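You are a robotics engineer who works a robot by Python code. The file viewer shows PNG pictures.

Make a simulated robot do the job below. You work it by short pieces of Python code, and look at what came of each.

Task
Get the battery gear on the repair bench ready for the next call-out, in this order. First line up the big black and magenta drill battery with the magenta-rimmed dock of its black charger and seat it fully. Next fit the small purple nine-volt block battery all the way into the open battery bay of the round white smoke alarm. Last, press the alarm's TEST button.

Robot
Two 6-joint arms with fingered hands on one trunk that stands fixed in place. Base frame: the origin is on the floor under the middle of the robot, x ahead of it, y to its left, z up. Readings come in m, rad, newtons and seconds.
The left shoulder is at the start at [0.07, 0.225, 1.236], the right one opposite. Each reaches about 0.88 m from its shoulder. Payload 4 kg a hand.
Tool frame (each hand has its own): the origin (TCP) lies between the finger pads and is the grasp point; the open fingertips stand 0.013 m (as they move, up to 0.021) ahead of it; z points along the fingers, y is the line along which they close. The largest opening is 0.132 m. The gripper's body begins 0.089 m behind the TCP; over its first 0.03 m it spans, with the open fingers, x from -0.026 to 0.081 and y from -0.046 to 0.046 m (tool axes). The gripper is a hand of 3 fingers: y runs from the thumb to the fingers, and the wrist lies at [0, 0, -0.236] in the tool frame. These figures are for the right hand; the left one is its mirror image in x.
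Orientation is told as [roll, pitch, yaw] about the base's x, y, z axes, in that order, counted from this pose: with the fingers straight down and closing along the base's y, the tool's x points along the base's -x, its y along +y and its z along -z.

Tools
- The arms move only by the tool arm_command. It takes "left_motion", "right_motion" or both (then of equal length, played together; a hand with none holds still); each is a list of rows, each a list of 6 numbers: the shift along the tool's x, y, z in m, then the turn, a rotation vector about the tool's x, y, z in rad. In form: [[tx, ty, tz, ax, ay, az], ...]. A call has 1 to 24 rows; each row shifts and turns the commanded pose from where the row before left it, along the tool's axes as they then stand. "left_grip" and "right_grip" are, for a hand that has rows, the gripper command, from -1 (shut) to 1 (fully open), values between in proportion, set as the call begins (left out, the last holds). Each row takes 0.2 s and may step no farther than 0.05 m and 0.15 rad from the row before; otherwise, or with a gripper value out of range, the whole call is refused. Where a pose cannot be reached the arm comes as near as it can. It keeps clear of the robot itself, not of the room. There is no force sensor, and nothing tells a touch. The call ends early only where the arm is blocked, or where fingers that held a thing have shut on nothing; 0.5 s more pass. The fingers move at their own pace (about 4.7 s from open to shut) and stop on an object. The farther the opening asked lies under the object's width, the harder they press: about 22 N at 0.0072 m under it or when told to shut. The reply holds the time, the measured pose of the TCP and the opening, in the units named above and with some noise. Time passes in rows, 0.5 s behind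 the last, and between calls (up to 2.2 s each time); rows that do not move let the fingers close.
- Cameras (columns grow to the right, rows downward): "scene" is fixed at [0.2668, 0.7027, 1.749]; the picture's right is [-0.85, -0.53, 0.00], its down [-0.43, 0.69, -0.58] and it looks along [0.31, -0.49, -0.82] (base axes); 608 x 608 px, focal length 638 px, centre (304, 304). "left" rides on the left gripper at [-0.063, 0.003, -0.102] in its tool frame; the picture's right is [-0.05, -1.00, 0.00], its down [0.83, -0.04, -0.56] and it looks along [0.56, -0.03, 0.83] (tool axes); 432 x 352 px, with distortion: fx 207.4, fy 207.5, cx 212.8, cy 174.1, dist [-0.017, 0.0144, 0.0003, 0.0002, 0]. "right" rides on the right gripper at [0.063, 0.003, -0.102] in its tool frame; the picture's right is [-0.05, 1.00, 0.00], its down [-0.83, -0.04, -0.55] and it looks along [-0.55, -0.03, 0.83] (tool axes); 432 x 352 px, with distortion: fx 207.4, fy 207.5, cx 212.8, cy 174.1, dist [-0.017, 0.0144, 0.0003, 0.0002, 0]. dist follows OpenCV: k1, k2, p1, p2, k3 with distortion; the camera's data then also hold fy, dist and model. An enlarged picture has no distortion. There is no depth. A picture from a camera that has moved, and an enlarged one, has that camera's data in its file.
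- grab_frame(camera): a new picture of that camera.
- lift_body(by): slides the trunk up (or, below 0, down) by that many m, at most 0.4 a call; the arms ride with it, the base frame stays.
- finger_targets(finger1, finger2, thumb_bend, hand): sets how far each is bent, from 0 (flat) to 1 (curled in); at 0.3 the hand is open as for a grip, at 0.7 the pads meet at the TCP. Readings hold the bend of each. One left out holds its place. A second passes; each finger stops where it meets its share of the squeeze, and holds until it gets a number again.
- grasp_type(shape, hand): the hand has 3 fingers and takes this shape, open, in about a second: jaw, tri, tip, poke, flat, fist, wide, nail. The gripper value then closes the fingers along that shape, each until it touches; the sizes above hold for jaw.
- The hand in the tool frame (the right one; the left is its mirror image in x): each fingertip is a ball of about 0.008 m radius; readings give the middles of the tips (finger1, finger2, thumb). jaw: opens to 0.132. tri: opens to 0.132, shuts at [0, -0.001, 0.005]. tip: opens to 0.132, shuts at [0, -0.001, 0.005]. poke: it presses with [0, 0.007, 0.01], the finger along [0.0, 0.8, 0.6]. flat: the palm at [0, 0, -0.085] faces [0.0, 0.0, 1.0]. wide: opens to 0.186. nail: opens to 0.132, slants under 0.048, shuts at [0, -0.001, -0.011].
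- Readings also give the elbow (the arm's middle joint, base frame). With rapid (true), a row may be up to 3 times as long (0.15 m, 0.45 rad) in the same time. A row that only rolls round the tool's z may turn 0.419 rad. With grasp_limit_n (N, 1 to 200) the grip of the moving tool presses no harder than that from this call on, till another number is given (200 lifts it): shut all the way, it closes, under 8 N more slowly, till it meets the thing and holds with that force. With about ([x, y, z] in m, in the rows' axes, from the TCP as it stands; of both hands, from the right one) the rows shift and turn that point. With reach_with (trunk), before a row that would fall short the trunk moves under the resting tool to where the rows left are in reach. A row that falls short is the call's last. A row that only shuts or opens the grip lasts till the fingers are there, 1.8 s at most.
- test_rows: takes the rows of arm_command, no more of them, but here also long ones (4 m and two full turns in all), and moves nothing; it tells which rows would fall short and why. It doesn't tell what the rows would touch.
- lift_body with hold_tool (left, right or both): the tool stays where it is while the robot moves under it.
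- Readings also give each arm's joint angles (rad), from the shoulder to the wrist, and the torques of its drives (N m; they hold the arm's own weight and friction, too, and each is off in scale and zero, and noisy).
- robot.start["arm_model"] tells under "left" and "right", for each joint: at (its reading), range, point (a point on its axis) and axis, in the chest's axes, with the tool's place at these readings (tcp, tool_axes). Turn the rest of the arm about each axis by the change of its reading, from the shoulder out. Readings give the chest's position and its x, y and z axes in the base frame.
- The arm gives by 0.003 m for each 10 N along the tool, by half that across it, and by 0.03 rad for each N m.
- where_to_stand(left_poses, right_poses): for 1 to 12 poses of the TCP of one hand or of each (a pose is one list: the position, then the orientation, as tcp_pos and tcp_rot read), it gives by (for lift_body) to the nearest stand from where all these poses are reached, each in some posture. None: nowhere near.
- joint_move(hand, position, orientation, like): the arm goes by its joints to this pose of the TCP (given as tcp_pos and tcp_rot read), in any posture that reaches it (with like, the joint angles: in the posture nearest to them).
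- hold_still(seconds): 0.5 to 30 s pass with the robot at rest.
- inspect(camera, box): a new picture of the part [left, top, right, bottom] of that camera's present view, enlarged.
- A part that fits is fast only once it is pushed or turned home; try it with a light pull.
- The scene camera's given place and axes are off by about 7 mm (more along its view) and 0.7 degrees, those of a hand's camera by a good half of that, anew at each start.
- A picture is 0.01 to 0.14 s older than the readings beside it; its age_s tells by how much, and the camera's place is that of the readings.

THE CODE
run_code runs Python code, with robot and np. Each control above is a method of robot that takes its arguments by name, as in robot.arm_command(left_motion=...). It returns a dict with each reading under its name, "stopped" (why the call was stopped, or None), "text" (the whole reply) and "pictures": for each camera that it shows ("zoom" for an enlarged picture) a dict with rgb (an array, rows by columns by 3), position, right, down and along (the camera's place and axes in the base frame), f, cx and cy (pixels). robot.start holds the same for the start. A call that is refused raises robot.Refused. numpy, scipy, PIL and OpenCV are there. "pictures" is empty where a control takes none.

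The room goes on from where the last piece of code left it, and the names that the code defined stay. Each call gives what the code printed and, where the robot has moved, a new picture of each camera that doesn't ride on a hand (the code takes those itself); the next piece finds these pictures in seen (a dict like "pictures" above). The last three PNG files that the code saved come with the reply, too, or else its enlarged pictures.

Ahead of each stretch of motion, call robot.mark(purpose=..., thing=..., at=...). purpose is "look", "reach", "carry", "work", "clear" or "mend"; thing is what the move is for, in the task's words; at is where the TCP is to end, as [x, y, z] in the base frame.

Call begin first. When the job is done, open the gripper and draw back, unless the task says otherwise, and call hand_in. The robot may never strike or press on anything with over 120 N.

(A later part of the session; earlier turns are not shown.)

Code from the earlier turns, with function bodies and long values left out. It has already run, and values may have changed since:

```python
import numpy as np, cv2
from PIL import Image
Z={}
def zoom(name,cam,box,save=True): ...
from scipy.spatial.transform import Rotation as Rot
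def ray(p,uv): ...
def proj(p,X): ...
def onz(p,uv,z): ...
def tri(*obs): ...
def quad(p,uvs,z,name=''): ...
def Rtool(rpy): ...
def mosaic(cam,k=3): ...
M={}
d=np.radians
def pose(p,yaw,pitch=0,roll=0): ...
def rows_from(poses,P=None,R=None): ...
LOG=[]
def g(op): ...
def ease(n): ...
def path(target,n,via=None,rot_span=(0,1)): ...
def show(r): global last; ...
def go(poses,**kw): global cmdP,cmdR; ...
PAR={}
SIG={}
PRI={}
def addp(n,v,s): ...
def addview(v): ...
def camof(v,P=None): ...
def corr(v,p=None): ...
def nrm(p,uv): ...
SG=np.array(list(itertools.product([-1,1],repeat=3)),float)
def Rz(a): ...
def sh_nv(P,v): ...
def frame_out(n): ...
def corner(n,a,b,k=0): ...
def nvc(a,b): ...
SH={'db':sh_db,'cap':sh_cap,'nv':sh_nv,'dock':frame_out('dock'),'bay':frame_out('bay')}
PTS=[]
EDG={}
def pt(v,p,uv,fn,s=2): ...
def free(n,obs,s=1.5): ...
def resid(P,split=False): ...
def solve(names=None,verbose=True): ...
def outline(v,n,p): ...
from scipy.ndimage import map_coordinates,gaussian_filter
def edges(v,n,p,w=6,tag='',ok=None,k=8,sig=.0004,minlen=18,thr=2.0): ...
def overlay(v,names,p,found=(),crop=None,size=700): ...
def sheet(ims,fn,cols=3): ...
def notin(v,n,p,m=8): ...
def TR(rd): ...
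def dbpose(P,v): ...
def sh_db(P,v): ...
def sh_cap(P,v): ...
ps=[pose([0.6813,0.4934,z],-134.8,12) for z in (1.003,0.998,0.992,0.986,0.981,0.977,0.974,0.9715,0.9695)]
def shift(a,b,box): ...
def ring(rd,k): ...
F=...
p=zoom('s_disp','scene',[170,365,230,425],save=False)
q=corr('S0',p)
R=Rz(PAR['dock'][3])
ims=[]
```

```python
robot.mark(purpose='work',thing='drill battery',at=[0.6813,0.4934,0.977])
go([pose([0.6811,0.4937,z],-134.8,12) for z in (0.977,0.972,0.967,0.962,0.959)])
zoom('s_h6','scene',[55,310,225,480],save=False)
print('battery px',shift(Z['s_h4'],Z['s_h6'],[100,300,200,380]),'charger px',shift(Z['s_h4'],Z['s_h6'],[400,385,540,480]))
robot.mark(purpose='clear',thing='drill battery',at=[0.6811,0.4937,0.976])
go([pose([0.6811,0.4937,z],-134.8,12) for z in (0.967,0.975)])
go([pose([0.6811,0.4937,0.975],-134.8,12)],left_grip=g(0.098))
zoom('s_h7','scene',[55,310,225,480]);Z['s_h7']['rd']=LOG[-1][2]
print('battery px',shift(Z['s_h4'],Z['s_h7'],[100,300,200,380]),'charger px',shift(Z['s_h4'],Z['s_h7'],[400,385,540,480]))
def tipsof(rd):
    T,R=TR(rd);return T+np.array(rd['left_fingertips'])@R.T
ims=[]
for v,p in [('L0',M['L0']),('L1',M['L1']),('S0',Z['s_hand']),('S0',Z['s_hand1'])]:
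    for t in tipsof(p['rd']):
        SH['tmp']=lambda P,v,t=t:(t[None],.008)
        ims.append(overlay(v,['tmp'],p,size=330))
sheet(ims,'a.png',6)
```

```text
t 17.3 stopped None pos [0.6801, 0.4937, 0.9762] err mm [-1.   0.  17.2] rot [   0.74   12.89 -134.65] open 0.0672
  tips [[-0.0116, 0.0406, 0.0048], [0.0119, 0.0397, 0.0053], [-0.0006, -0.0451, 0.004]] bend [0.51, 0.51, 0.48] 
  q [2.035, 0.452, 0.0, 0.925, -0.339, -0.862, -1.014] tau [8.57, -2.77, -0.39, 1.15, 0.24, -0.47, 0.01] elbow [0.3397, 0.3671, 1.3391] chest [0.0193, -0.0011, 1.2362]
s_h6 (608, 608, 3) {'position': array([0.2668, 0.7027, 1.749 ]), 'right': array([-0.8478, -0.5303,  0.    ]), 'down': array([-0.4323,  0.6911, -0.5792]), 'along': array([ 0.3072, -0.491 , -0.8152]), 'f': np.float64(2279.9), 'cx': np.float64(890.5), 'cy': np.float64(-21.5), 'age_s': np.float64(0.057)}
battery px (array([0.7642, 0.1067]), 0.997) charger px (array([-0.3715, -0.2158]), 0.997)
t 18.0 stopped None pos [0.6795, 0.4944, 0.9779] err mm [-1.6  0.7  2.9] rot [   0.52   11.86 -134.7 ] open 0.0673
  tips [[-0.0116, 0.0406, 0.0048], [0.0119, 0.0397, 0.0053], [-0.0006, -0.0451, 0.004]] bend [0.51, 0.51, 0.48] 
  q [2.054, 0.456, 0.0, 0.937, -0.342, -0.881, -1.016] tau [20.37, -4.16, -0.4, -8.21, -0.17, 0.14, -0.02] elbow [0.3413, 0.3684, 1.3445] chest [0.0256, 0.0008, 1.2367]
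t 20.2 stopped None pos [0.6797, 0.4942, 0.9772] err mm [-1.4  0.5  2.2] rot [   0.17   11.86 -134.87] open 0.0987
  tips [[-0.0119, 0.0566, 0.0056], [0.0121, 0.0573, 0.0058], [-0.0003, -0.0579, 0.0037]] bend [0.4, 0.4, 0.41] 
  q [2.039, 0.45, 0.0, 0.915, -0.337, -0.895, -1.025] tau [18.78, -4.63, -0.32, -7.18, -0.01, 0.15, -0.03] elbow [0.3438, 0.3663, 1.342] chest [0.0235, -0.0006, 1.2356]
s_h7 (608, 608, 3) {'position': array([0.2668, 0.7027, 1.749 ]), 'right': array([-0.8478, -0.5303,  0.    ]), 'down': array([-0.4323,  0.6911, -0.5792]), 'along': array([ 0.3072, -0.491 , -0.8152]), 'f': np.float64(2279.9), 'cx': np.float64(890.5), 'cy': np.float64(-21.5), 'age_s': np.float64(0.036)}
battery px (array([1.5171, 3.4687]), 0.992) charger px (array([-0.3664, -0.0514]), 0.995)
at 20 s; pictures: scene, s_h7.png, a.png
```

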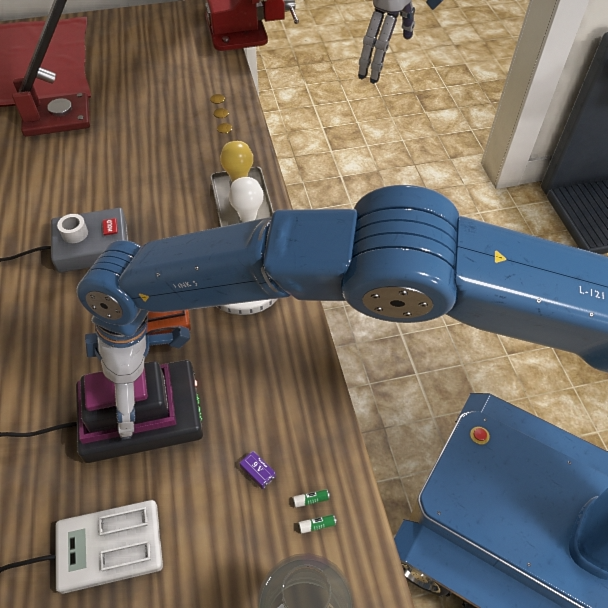

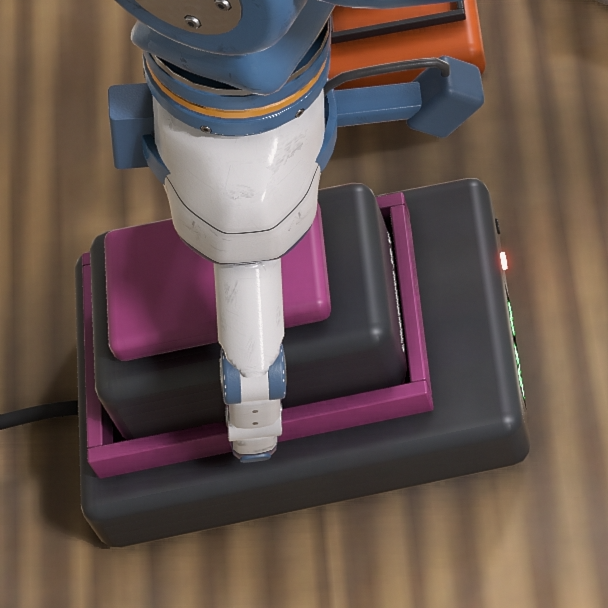

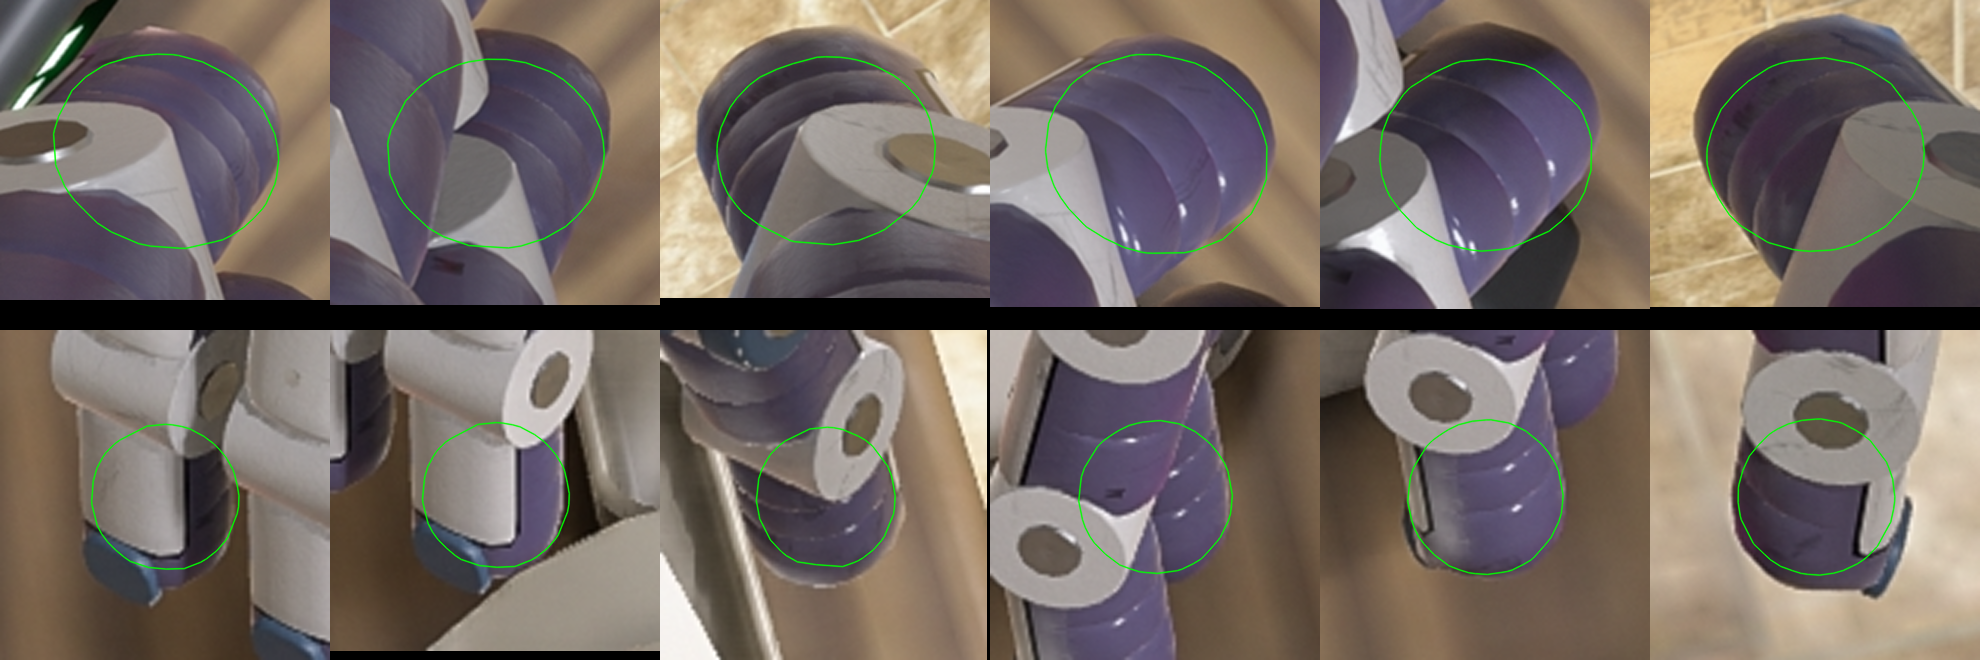

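```python
addp('tipr',[.0083,.009],.0004)
for v,p,tag in [('L0',M['L0'],'a'),('L1',M['L1'],'b'),('S0',Z['s_hand'],'c'),('S0',Z['s_hand1'],'d')]:
    for i,t in enumerate(tipsof(p['rd'])):
        SH['tip%s%d'%(tag,i)]=lambda P,v,t=t,i=i:(t[None],P['tipr'][i//2])
def tipedges(v,n,p,a0,a1,w=14):
    H=outline(v,n,p);cen=(H.max(0)+H.min(0))/2
    lab=gaussian_filter(cv2.cvtColor(p['rgb'],cv2.COLOR_RGB2LAB).astype(float)*[.3,1.5,1.5],(0.8,0.8,0));N=[];found=[]
    for a in np.radians(np.linspace(a0,a1,7)):
        nn=np.array([np.cos(a),np.sin(a)]);t=np.array([-nn[1],nn[0]]);c=H[np.argmax(H@nn)]
        ds=np.arange(-w,w+.01,.25);Q=c+ds[:,None,None]*nn+np.arange(-2,3)[None,:,None]*t-0.5
        pr=np.stack([map_coordinates(lab[...,i],[Q[...,1],Q[...,0]],order=1).mean(1) for i in range(3)],1)
        gr=np.linalg.norm(pr[4:]-pr[:-4],axis=1);i=gr.argmax();e=c+ds[i+2]*nn;found.append(e)
        x=nrm(p,[e,e+t*10,e+nn*10]);m=np.cross(x[0],x[1]);m/=np.linalg.norm(m);m*=np.sign(m@x[2]);N.append(m)
    EDG[(v,n,'')]=(np.array(N),.0007);return found
TJ=[('L0','tipa0',M['L0'],-80,25,17),('L0','tipa1',M['L0'],-80,25,17),('L0','tipa2',M['L0'],155,260,17),('L1','tipb0',M['L1'],-80,35,17),('L1','tipb1',M['L1'],-70,15,17),('L1','tipb2',M['L1'],150,250,18),('S0','tipc2',Z['s_hand'],50,150,7),('S0','tipd1',Z['s_hand1'],0,90,7),('S0','tipd0',Z['s_hand1'],0,70,7),('S0','tipd2',Z['s_hand1'],100,180,7)]
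for it in range(2):
    F=[tipedges(*j) for j in TJ];solve(verbose=False)
for n in ('cS','cL','tz','nv','nvs','bay','bays','tipr','dock'):print(n,PAR[n])
sheet([overlay(j[0],[j[1]],j[2],f,size=300) for j,f in zip(TJ,F)],'b.png',5)
tg=pose([0.671,0.4835,1.04],-134.8,12)
robot.mark(purpose='clear',thing='drill battery',at=tg[0].tolist())
go(path(tg,4))
tg=pose([*PAR['nv'][:2],0.962],np.degrees(PAR['nv'][2])-180,0)
robot.mark(purpose='reach',thing='nine-volt block battery',at=[*PAR['nv'][:2].tolist(),0.919])
ps=path(tg,22,via=[[0.60,0.47,1.075],[0.48,0.467,1.05]])
print(robot.test_rows(left_motion=rows_from(ps))['text'])
go(ps,left_grip=g(0.05))
M['L6']=mosaic('left',3);M['L6']['rd']=LOG[-1][2];addview('L6')
Image.fromarray(M['L6']['rgb']).save('a.png')
zoom('s_h8','scene',[185,360,325,500]);Z['s_h8']['rd']=LOG[-1][2]
```

```text
cS [ 0.0012  0.008  -0.0217  0.0062  0.0088 -0.0031]
cL [-0.0001  0.0037 -0.0054  0.0031 -0.0081  0.0078]
tz [0.9012]
nv [0.4778 0.4681 2.9273]
nvs [0.0455 0.0258 0.0169]
bay [0.7053 0.2242 0.9329 2.355 ]
bays [0.0511 0.03   0.0037 0.0103]
tipr [0.008  0.0087]
dock [0.6797 0.4963 0.9569 0.7848]
t 21.4 stopped None pos [0.6697, 0.483, 1.0403] err mm [-1.3 -0.5  0.3] rot [   0.     11.92 -134.7 ] open 0.0987
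  tips [[-0.0119, 0.0566, 0.0056], [0.0121, 0.0573, 0.0058], [-0.0003, -0.0579, 0.0037]] bend [0.4, 0.4, 0.41] 
  q [2.215, 0.452, 0.0, 1.026, -0.415, -0.96, -0.969] tau [18.51, -4.98, -0.41, -7.4, -0.09, 0.32, 0.03] elbow [0.3217, 0.3668, 1.385] chest [0.0237, -0.0006, 1.2356]
every row is in reach
left fingertips at the last pose, as now bent (base frame): [[0.501, 0.521, 0.955], [0.477, 0.526, 0.955], [0.465, 0.411, 0.957]]
t 26.1 stopped None pos [0.4767, 0.4686, 0.9615] err mm [-1.1  0.5 -0.5] rot [ -0.34  -0.17 -12.55] open 0.05
  tips [[-0.0117, 0.0334, 0.0048], [0.0118, 0.0327, 0.0045], [0.0002, -0.034, 0.004]] bend [0.55, 0.55, 0.55] 
  q [2.623, 0.977, 0.0, 1.752, -1.075, -0.935, 1.538] tau [10.92, -10.56, -0.4, -3.42, 0.07, 0.12, -0.06] elbow [0.1858, 0.4912, 1.3803] chest [0.0231, -0.0002, 1.2356]
pos spread [0. 0. 0.] (1048, 1287, 3)
s_h8 (608, 608, 3) {'position': array([0.2668, 0.7027, 1.749 ]), 'right': array([-0.8478, -0.5303,  0.    ]), 'down': array([-0.4323,  0.6911, -0.5792]), 'along': array([ 0.3072, -0.491 , -0.8152]), 'f': np.float64(2768.5), 'cx': np.float64(516.8), 'cy': np.float64(-243.2), 'age_s': np.float64(0.095)}
at 26 s; pictures: scene, b.png, a.png, s_h8.png
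```

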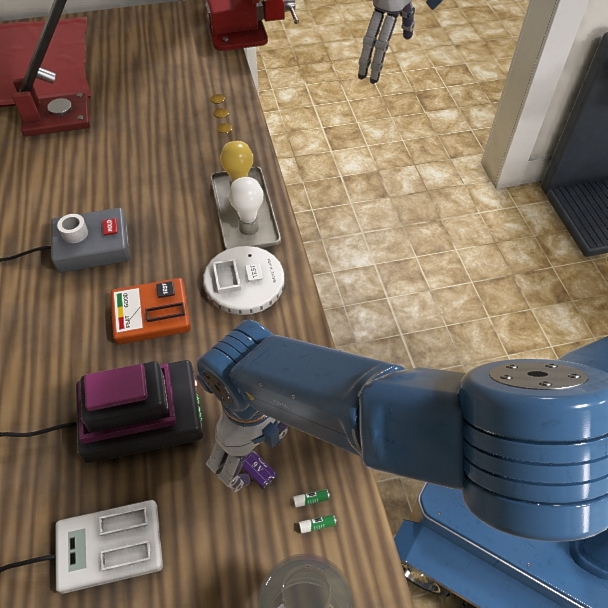

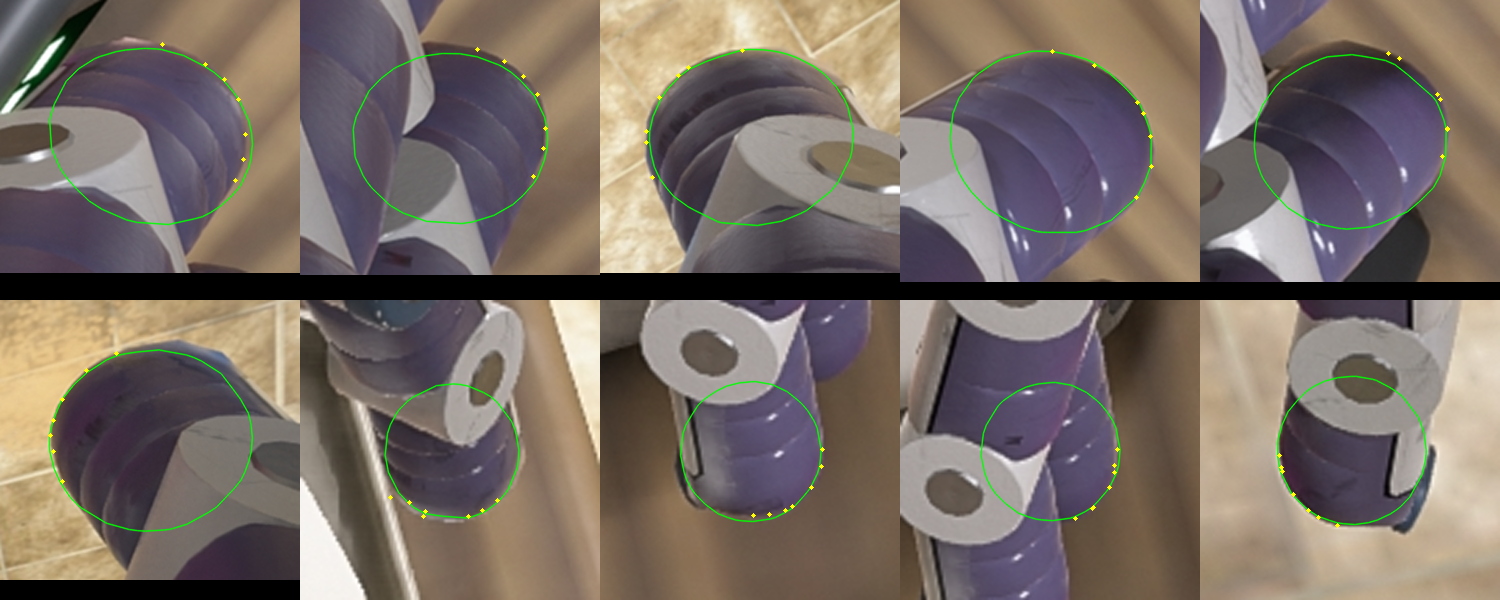

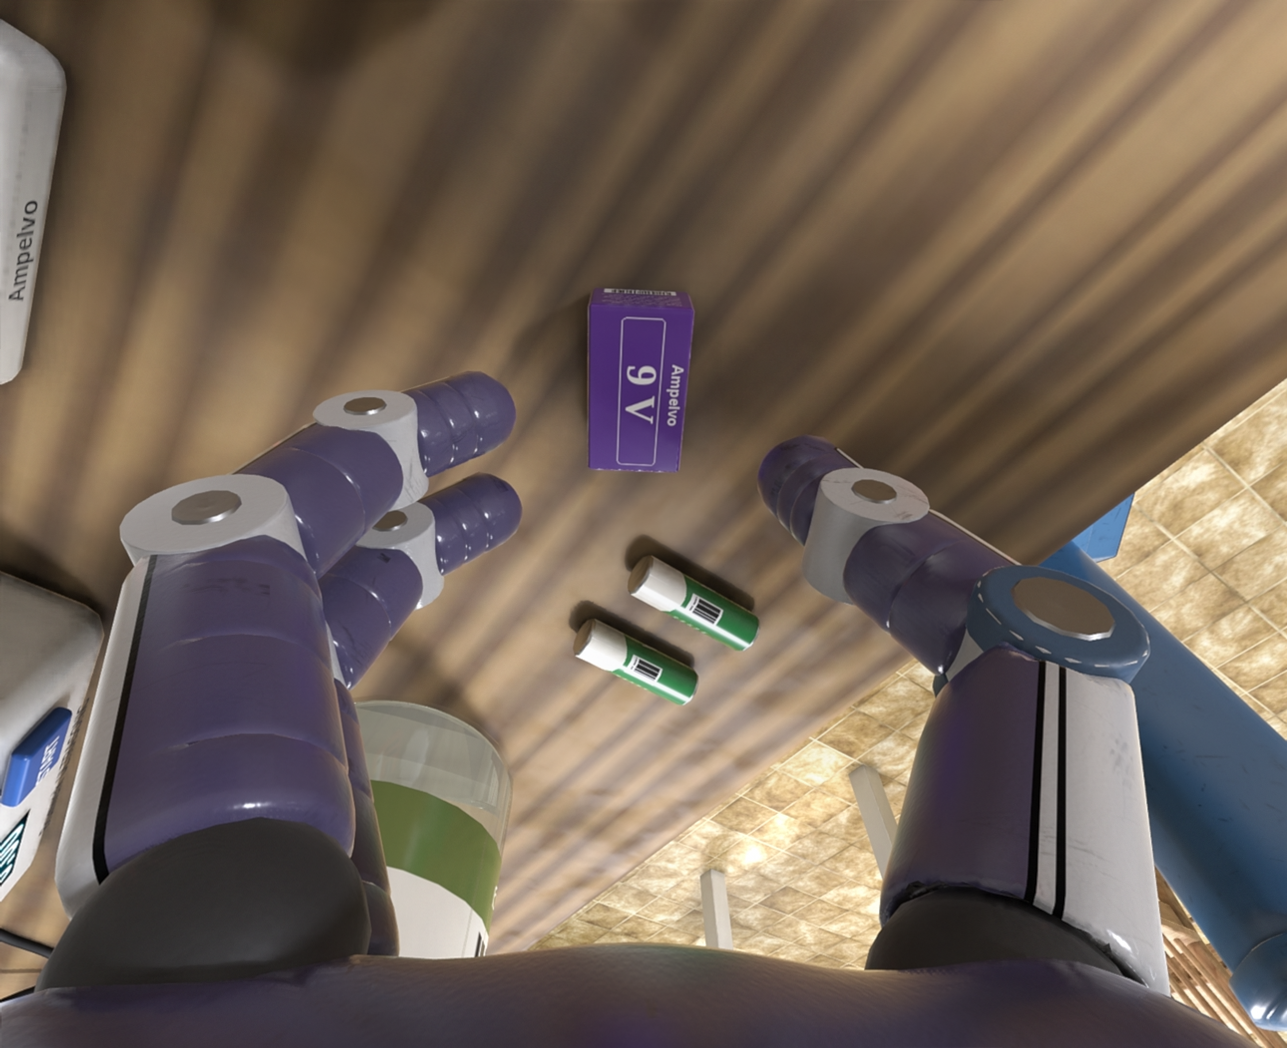

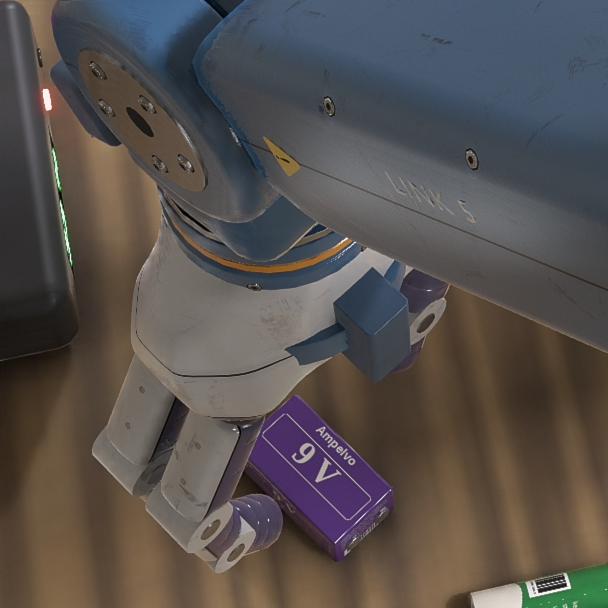

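```python
for v,p,tag in [('L6',M['L6'],'e')]:
    for i,t in enumerate(tipsof(p['rd'])):
        SH['tip%s%d'%(tag,i)]=lambda P,v,t=t,i=i:(t[None],P['tipr'][i//2])
TJ=[('L6','tipe0',M['L6'],-80,50,7),('L6','tipe1',M['L6'],-80,50,7),('L6','tipe2',M['L6'],140,250,7),('S0','tipe1',Z['s_h8'],0,70,6)]
for it in range(2):
    F=[tipedges(*j) for j in TJ];f=edges('L6','nv',M['L6'],6);solve(verbose=False)
for n in ('cS','cL','tz','nv','nvs','bay','bays','tipr','dock','vL6'):print(n,PAR[n])
T,R=TR(M['L6']['rd']);print('9v centre in tool',R.T@(np.r_[PAR['nv'][:2],PAR['tz'][0]+.0085]-T),np.degrees(PAR['nv'][2])-180)
sheet([overlay(j[0],[j[1]],j[2],f,size=400) for j,f in zip(TJ,F)]+[overlay('L6',['nv'],M['L6'],f,size=400)],'b.png',3)
p=zoom('s_disp','scene',[170,365,230,425],save=False)
def front(p,offs):
    q=corr('S0',p);R=Rz(PAR['dock'][3]);ims=[]
    for off in offs:
        u=np.linspace(-.06,.06,600);z=np.linspace(.95,.89,300)
        X=PAR['dock'][:3]*[1,1,0]+off*R[:,0]-u[None,:,None]*R[:,1]+z[:,None,None]*np.array([0,0,1.])
        uv=proj(q,X.reshape(-1,3)).reshape(len(z),len(u),2).astype(np.float32)
        ims.append(cv2.remap(p['rgb'],uv[...,0],uv[...,1],cv2.INTER_CUBIC))
    return np.vstack(ims)
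Image.fromarray(front(p,(-.099,-.101,-.103))).save('c.png')
```

```text
cS [ 0.0014  0.0078 -0.0226  0.006   0.0089 -0.0037]
cL [ 0.0002  0.0037 -0.0056  0.0029 -0.0074  0.0076]
tz [0.9011]
nv [0.4774 0.4682 2.9258]
nvs [0.0455 0.0257 0.017 ]
bay [0.7053 0.2241 0.9327 2.3554]
bays [0.0512 0.0301 0.0037 0.0103]
tipr [0.008  0.0086]
dock [0.6794 0.4966 0.957  0.7854]
vL6 [ 0.0004 -0.0001 -0.0002  0.0003  0.0007 -0.    ]
9v centre in tool [-0.0006  0.0001  0.0519] -12.365574655464286
s_disp (608, 608, 3) {'position': array([0.2668, 0.7027, 1.749 ]), 'right': array([-0.8478, -0.5303,  0.    ]), 'down': array([-0.4323,  0.6911, -0.5792]), 'along': array([ 0.3072, -0.491 , -0.8152]), 'f': np.float64(6459.8), 'cx': np.float64(1357.9), 'cy': np.float64(-618.1), 'age_s': np.float64(0.095)}
at 26 s; pictures: b.png, c.png
```

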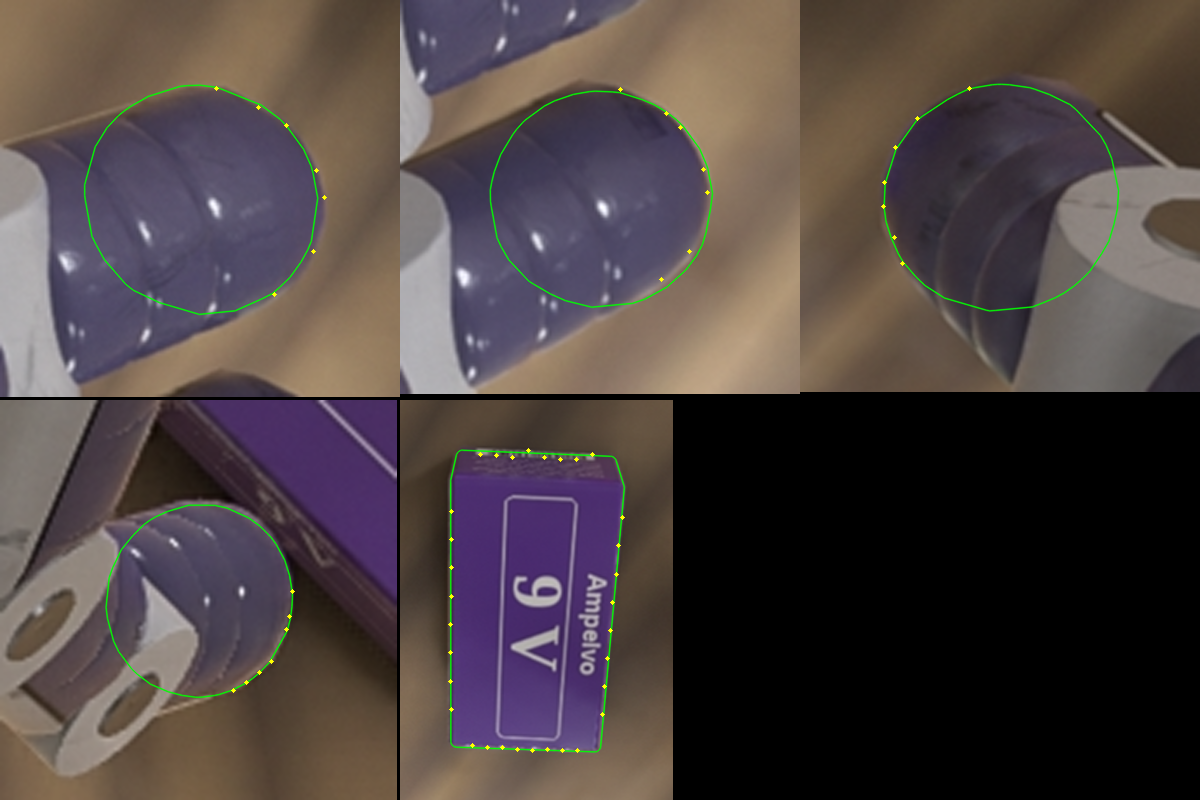

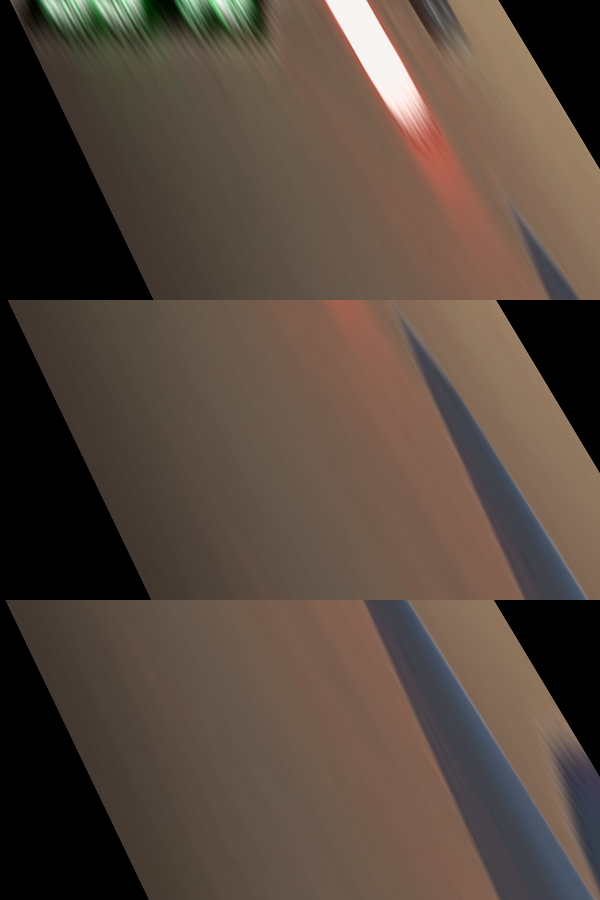

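```python
tg=pose([0.4777,0.4680,0.9172],-12.2,0)
robot.mark(purpose='reach',thing='nine-volt block battery',at=tg[0].tolist())
go(path(tg,5),left_grip=g(0.038))
go([tg],left_grip=-1,grasp_limit_n=10)
M['L7']=mosaic('left',2);M['L7']['rd']=LOG[-1][2];addview('L7')
Image.fromarray(M['L7']['rgb']).save('a.png')
zoom('s_h9','scene',[200,410,300,510]);Z['s_h9']['rd']=LOG[-1][2]
```

```text
t 27.4 stopped None pos [0.4769, 0.468, 0.9169] err mm [-0.8  0.  -0.3] rot [  0.11   0.23 -12.2 ] open 0.0368
  tips [[-0.0121, 0.0266, 0.0059], [0.0119, 0.0279, 0.0061], [-0.0002, -0.0275, 0.0037]] bend [0.58, 0.58, 0.59] 
  q [2.471, 0.927, 0.0, 1.726, -1.045, -0.798, 1.534] tau [12.65, -8.47, -0.58, -2.63, -0.06, 0.07, 0.01] elbow [0.2119, 0.4826, 1.3714] chest [0.0237, -0.0007, 1.2356]
t 28.7 stopped None pos [0.4768, 0.4681, 0.917] err mm [-0.9  0.1 -0.2] rot [  0.     0.11 -12.2 ] open 0.0208
  tips [[-0.0121, 0.0181, 0.0051], [0.012, 0.0178, 0.0052], [0.0004, -0.0198, 0.004]] bend [0.64, 0.64, 0.63] 
  q [2.471, 0.929, 0.0, 1.728, -1.047, -0.798, 1.536] tau [12.01, -9.26, -0.47, -3.25, 0.02, 0.04, 0.0] elbow [0.2115, 0.4844, 1.3677] chest [0.0236, -0.0005, 1.2356]
pos spread [0. 0. 0.] (698, 859, 3)
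s_h9 (608, 608, 3) {'position': array([0.2668, 0.7027, 1.749 ]), 'right': array([-0.8478, -0.5303,  0.    ]), 'down': array([-0.4323,  0.6911, -0.5792]), 'along': array([ 0.3072, -0.491 , -0.8152]), 'f': np.float64(3875.9), 'cx': np.float64(632.3), 'cy': np.float64(-644.5), 'age_s': np.float64(0.09)}
at 29 s; pictures: scene, a.png, s_h9.png
```

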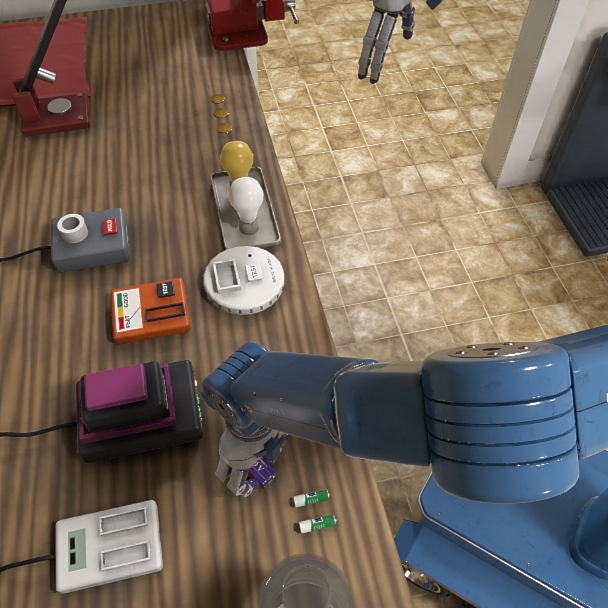

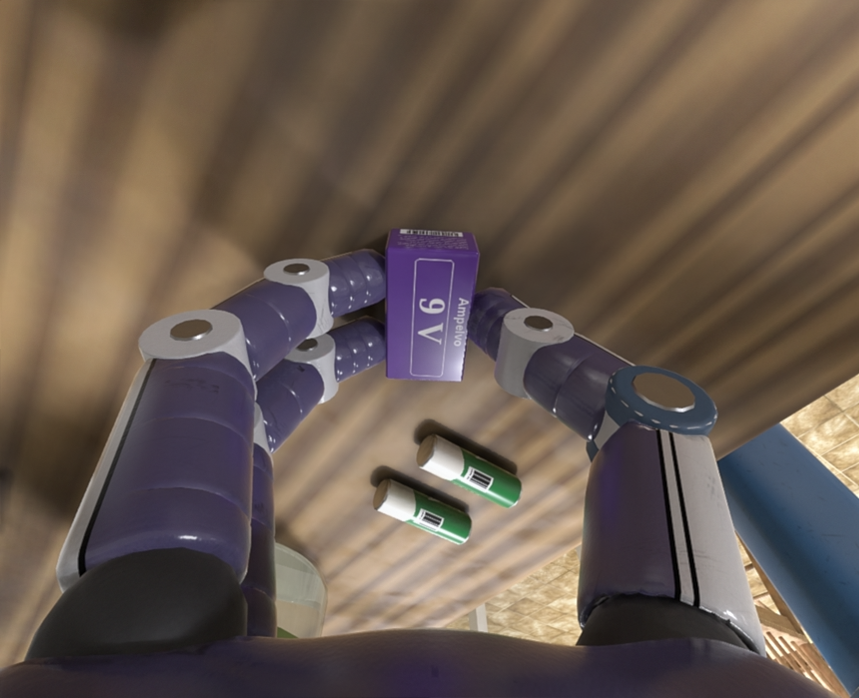

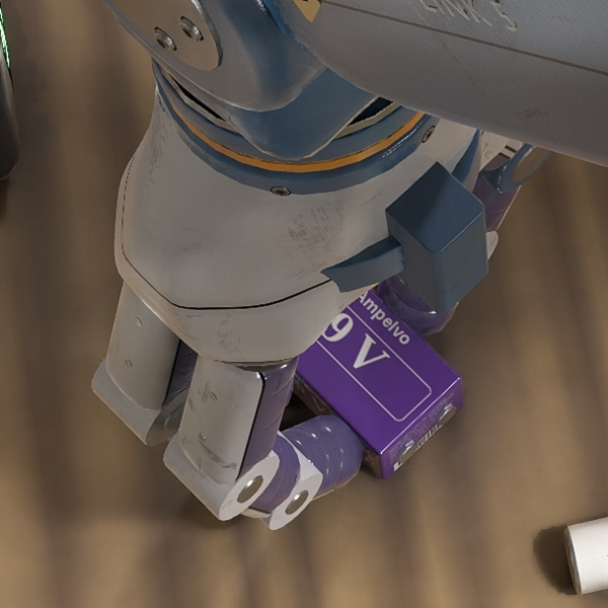

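```python
q=corr('S0');b=onz(q,(750,688),0.905);print('bulb base',b)
o,dd=ray(q,(743,582));t=np.linalg.norm(b[:2]-o[:2])/np.linalg.norm(dd[:2]);bulb=o+t*dd;print('bulb centre',bulb,'r',49/q['f']*t)
tg=pose([0.7066,0.2247,0.958],-45,0)
robot.mark(purpose='carry',thing='nine-volt block battery',at=tg[0].tolist())
ps=path(tg,18,via=[[0.4777,0.468,0.995],[0.52,0.40,1.01],[0.70,0.228,1.005]],rot_span=(0.05,0.95))
print(robot.test_rows(left_motion=rows_from(ps))['text'])
go(ps)
M['L8']=mosaic('left',2);M['L8']['rd']=LOG[-1][2];addview('L8')
Image.fromarray(M['L8']['rgb']).save('a.png')
zoom('l8','left',[135,75,295,205]);
zoom('s_h10','scene',[175,215,275,315]);Z['s_h10']['rd']=LOG[-1][2]
```

```text
bulb base [0.7476 0.1003 0.905 ]
bulb centre [0.7465 0.0995 0.9928] r 0.028179222269509398
every row is in reach
left fingertips at the last pose, as now bent (base frame): [[0.727, 0.229, 0.953], [0.71, 0.246, 0.953], [0.692, 0.211, 0.954]]
t 32.8 stopped None pos [0.709, 0.2256, 0.9604] err mm [2.4 0.9 2.4] rot [ -0.06   0.17 -44.81] open 0.0207
  tips [[-0.0121, 0.0181, 0.0051], [0.012, 0.0178, 0.0052], [0.0004, -0.0198, 0.004]] bend [0.64, 0.64, 0.63] 
  q [1.908, 0.0, 0.0, 0.763, -0.002, -1.127, 0.787] tau [21.24, -0.55, -0.35, -7.84, 0.01, -0.06, -0.08] elbow [0.3856, 0.2257, 1.3144] chest [0.0236, -0.0007, 1.2356]
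pos spread [0. 0. 0.] (698, 859, 3)
l8 (349, 432, 3) {'position': array([0.7553, 0.183 , 1.0609]), 'right': array([-0.6677, -0.7444,  0.0004]), 'down': array([-0.6171,  0.5538,  0.559 ]), 'along': array([-0.4164,  0.373 , -0.8291]), 'f': np.float64(555.1), 'cx': np.float64(209.9), 'cy': np.float64(266.4), 'age_s': np.float64(0.032)}
s_h10 (608, 608, 3) {'position': array([0.2668, 0.7027, 1.749 ]), 'right': array([-0.8478, -0.5303,  0.    ]), 'down': array([-0.4323,  0.6911, -0.5792]), 'along': array([ 0.3072, -0.491 , -0.8152]), 'f': np.float64(3875.9), 'cx': np.float64(784.3), 'cy': np.float64(541.1), 'age_s': np.float64(0.091)}
at 33 s; pictures: scene, a.png, l8.png, s_h10.png
```

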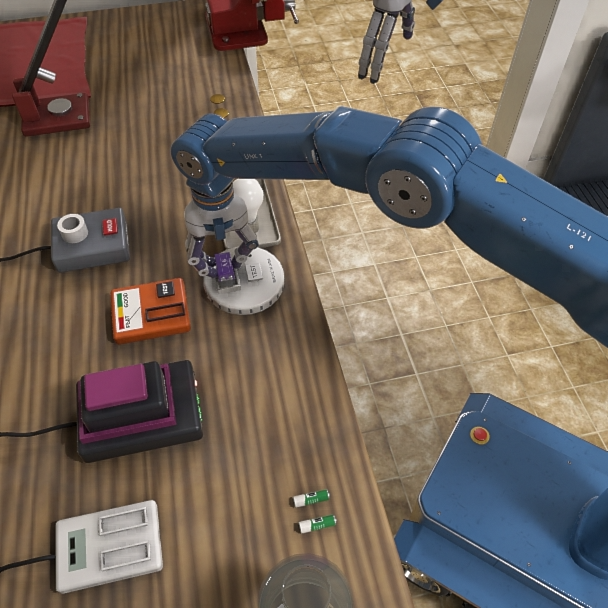

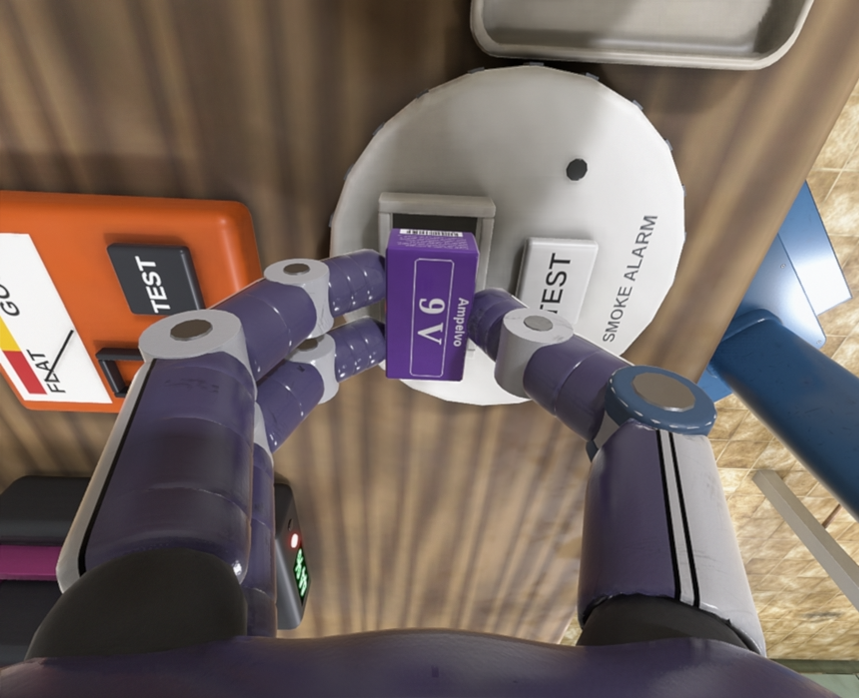

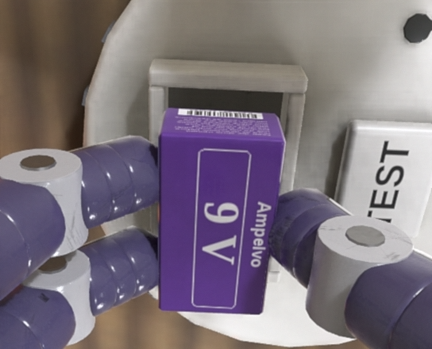

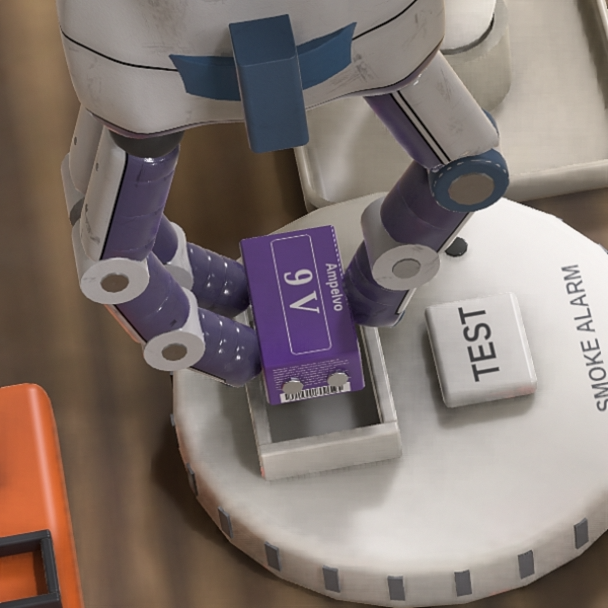

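```python
zoom('l8b','left',[170,85,270,166],save=False);zoom('s_h10b','scene',[200,240,260,300],save=False)
M['S8']=Z['s_h10b']
addp('nv8',[.708,.2245,.9445,0,0,d(135)],[.02,.02,.02,.05,.03,.1])
def nvpose(P,v):
    if 'nv'+v[1:] in P: q=P['nv'+v[1:]];return q[:3],Rot.from_euler('xyz',q[3:]).as_matrix()
    return np.r_[P['nv'][:2],P['tz'][0]],Rz(P['nv'][2])
def sh_nv(P,v):
    s=P['nvs'];c,R=nvpose(P,v);return c+(SG*(s/2-.001)+[0,0,s[2]/2])@R.T,.001
SH['nv']=sh_nv
pt('L8',M['L8'],(577,169.5),lambda P:P['led'],1)
for w in (10,6,4):
    F=[edges('L8','nv',Z['l8'],w,ok=lambda c,n:c[1]>118)+edges('L8','bay',Z['l8'],w,ok=lambda c,n:c[1]<130 or (c[1]<185 and c[0]>280),k=16),
       edges('S8','nv',Z['s_h10b'],w+3,ok=lambda c,n:n[1]<.8),
       edges('S0','bay',Z['s_bay'],w,thr=1),edges('L0','bay',Z['l_bay'],min(w,5))]
    solve(verbose=False)
for n in ('cS','cL','tz','nv8','nvs','bay','bays','vL8'):print(n,PAR[n])
off=PAR['bay'][:3]-PAR['nv8'][:3];print('offset',off,'bay axes',Rz(PAR['bay'][3]).T@off,np.degrees(PAR['nv8'][3:]),np.degrees(PAR['bay'][3]))
T,R=TR(M['L8']['rd']);print('in tool',R.T@(PAR['nv8'][:3]-T))
sheet([overlay('L8',['nv','bay'],Z['l8'],F[0]),overlay('S8',['nv','bay'],Z['s_h10b'],F[1]),overlay('S0',['bay'],Z['s_bay'],F[2]),overlay('L0',['bay'],Z['l_bay'],F[3])],'a.png',2)
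print('TEST',tri((corr('S0',Z['s_bay']),(476,198)),(corr('L0',Z['l_bay']),(298,300))))
```

```text
l8b (349, 432, 3) {'position': array([0.7553, 0.183 , 1.0609]), 'right': array([-0.6677, -0.7444,  0.0004]), 'down': array([-0.6171,  0.5538,  0.559 ]), 'along': array([-0.4164,  0.373 , -0.8291]), 'f': np.float64(891.3), 'cx': np.float64(184.9), 'cy': np.float64(384.2), 'age_s': np.float64(0.032)}
s_h10b (608, 608, 3) {'position': array([0.2668, 0.7027, 1.749 ]), 'right': array([-0.8478, -0.5303,  0.    ]), 'down': array([-0.4323,  0.6911, -0.5792]), 'along': array([ 0.3072, -0.491 , -0.8152]), 'f': np.float64(6459.8), 'cx': np.float64(1053.9), 'cy': np.float64(648.5), 'age_s': np.float64(0.091)}
cS [ 0.0019  0.0078 -0.0227  0.006   0.0083 -0.004 ]
cL [ 0.0004  0.0037 -0.0056  0.0032 -0.0079  0.0065]
tz [0.9011]
nv8 [0.7068 0.2243 0.9428 0.0204 0.0051 2.3544]
nvs [0.0455 0.0256 0.017 ]
bay [0.7052 0.2244 0.9335 2.3487]
bays [0.0517 0.0297 0.0041 0.0113]
vL8 [ 0.0003 -0.     -0.      0.      0.0002  0.    ]
offset [-0.0016  0.0001 -0.0093] bay axes [ 0.0012  0.001  -0.0093] [  1.1689   0.2915 134.9   ] 134.5692240382479
in tool [ 0.0006 -0.0025  0.0176]
TEST (array([0.6729, 0.1919, 0.9272]), [0.0001, 0.0001])
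at 33 s; pictures: a.png
```

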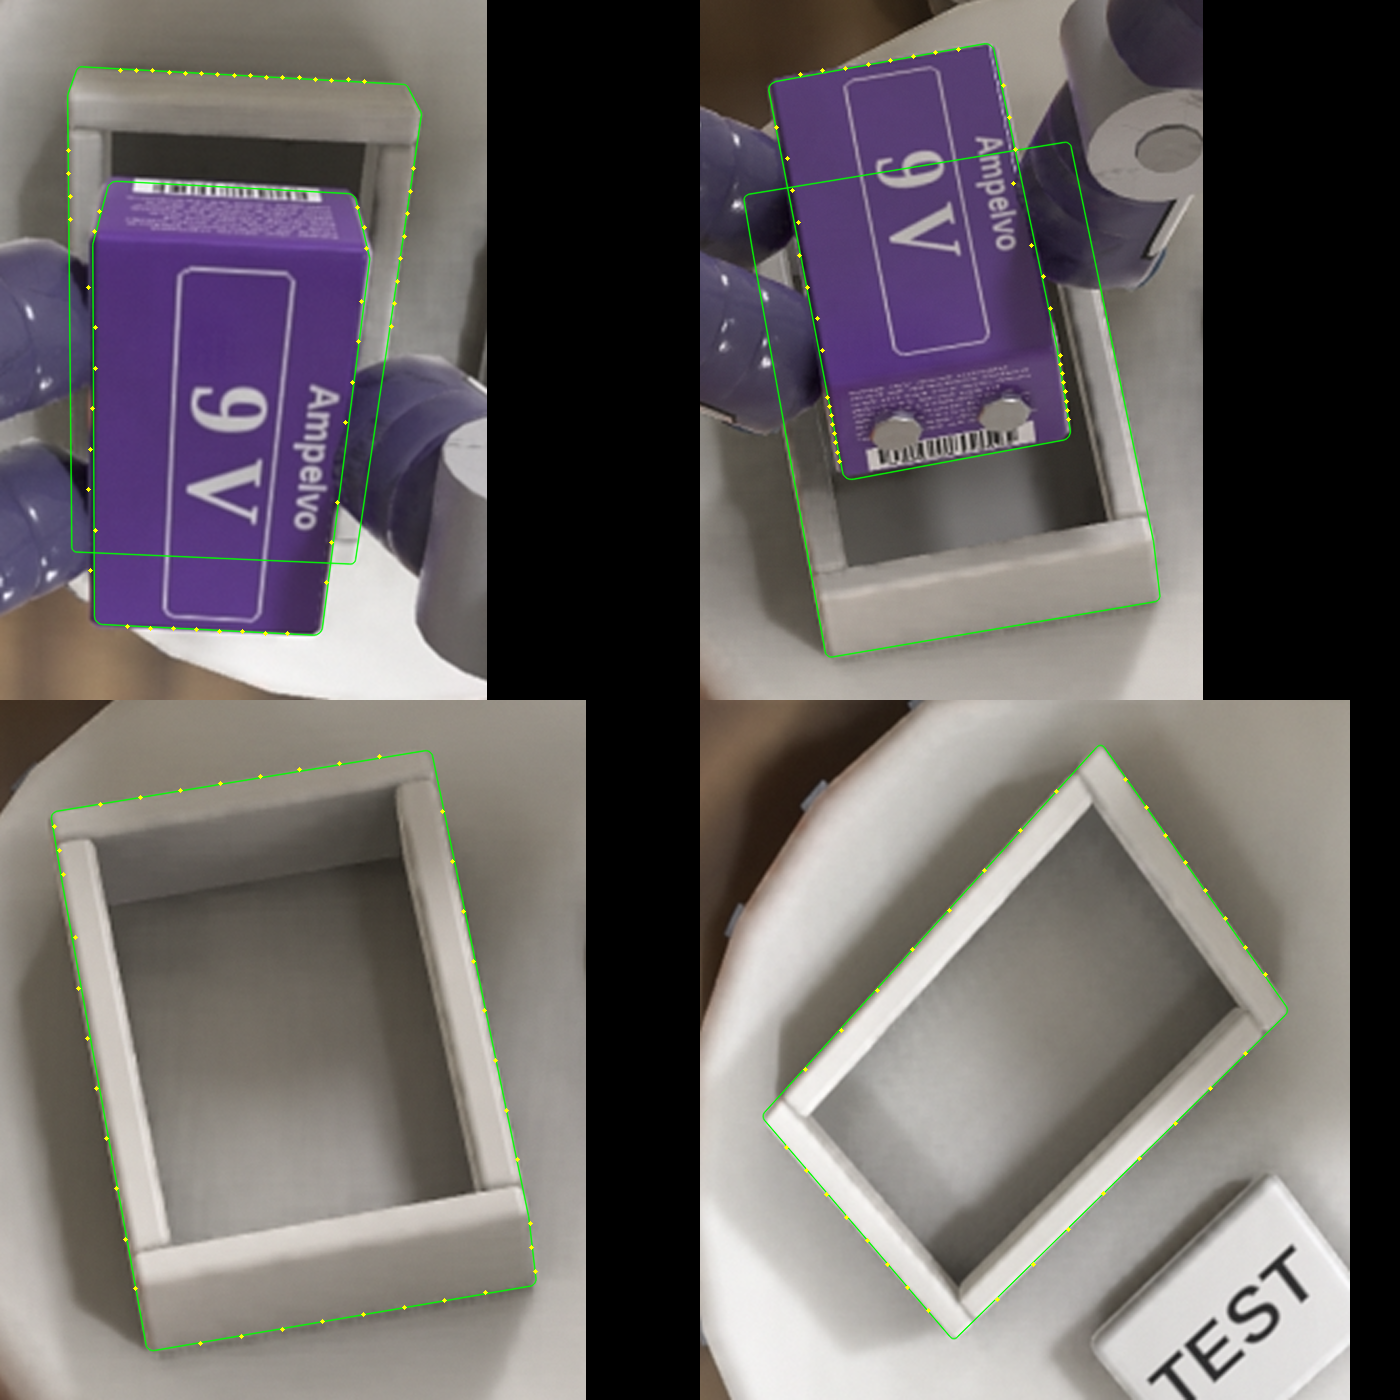

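```python
tg=pose([0.7063,0.2243,0.9452],-45.1,0)
robot.mark(purpose='carry',thing='nine-volt block battery',at=tg[0].tolist())
go(path(tg,5))
M['L9']=zoom('l9','left',[135,75,295,205]);M['L9']['rd']=LOG[-1][2];addview('L9')
M['S9']=zoom('s_h11','scene',[197,243,257,303]);M['S9']['rd']=LOG[-1][2]
T,R=TR(M['L9']['rd'])
addp('nv9',[*(T+R@[.0006,-.0025,.0176]),0,0,d(135)],[.02,.02,.02,.05,.03,.1])
for w in (8,4):
    F=[edges('L9','nv',M['L9'],w,ok=lambda c,n:c[1]>118)+edges('L9','bay',M['L9'],w,ok=lambda c,n:c[1]<130 or (c[1]<185 and c[0]>280),k=16),
       edges('S9','nv',M['S9'],w+3,ok=lambda c,n:n[1]<.8)]
    solve(['nv9','vL9'],verbose=False)
off=PAR['bay'][:3]-PAR['nv9'][:3];print('offset',off,'bay axes',Rz(PAR['bay'][3]).T@off,np.degrees(PAR['nv9'][3:]),PAR['vL9'])
sheet([overlay('L9',['nv','bay'],M['L9'],F[0]),overlay('S9',['nv','bay'],M['S9'],F[1])],'a.png',2)
```

```text
t 34.2 stopped None pos [0.7062, 0.2248, 0.9483] err mm [-0.1  0.5  3.1] rot [  0.23   0.06 -44.92] open 0.0207
  tips [[-0.0121, 0.0181, 0.0051], [0.012, 0.0178, 0.0052], [0.0004, -0.0198, 0.004]] bend [0.64, 0.64, 0.63] 
  q [1.888, -0.002, 0.0, 0.766, -0.003, -1.101, 0.791] tau [19.3, -1.0, -0.37, -7.03, 0.04, 0.41, -0.01] elbow [0.3872, 0.2256, 1.3077] chest [0.0225, 0.0004, 1.2357]
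l9 (349, 432, 3) {'position': array([0.7548, 0.1822, 1.0503]), 'right': array([-0.6673, -0.7447, -0.0031]), 'down': array([-0.6196,  0.5529,  0.5572]), 'along': array([-0.4132,  0.3738, -0.8303]), 'f': np.float64(555.1), 'cx': np.float64(209.9), 'cy': np.float64(266.4), 'age_s': np.float64(0.039)}
s_h11 (608, 608, 3) {'position': array([0.2668, 0.7027, 1.749 ]), 'right': array([-0.8478, -0.5303,  0.    ]), 'down': array([-0.4323,  0.6911, -0.5792]), 'along': array([ 0.3072, -0.491 , -0.8152]), 'f': np.float64(6459.8), 'cx': np.float64(1084.3), 'cy': np.float64(618.1), 'age_s': np.float64(0.097)}
offset [-0.0006  0.0009  0.0019] bay axes [ 0.0011 -0.0002  0.0019] [  1.6375   0.0275 135.4362] [ 0.0003  0.0002  0.0001 -0.0004  0.0006  0.    ]
at 34 s; pictures: scene, l9.png, s_h11.png, a.png
```

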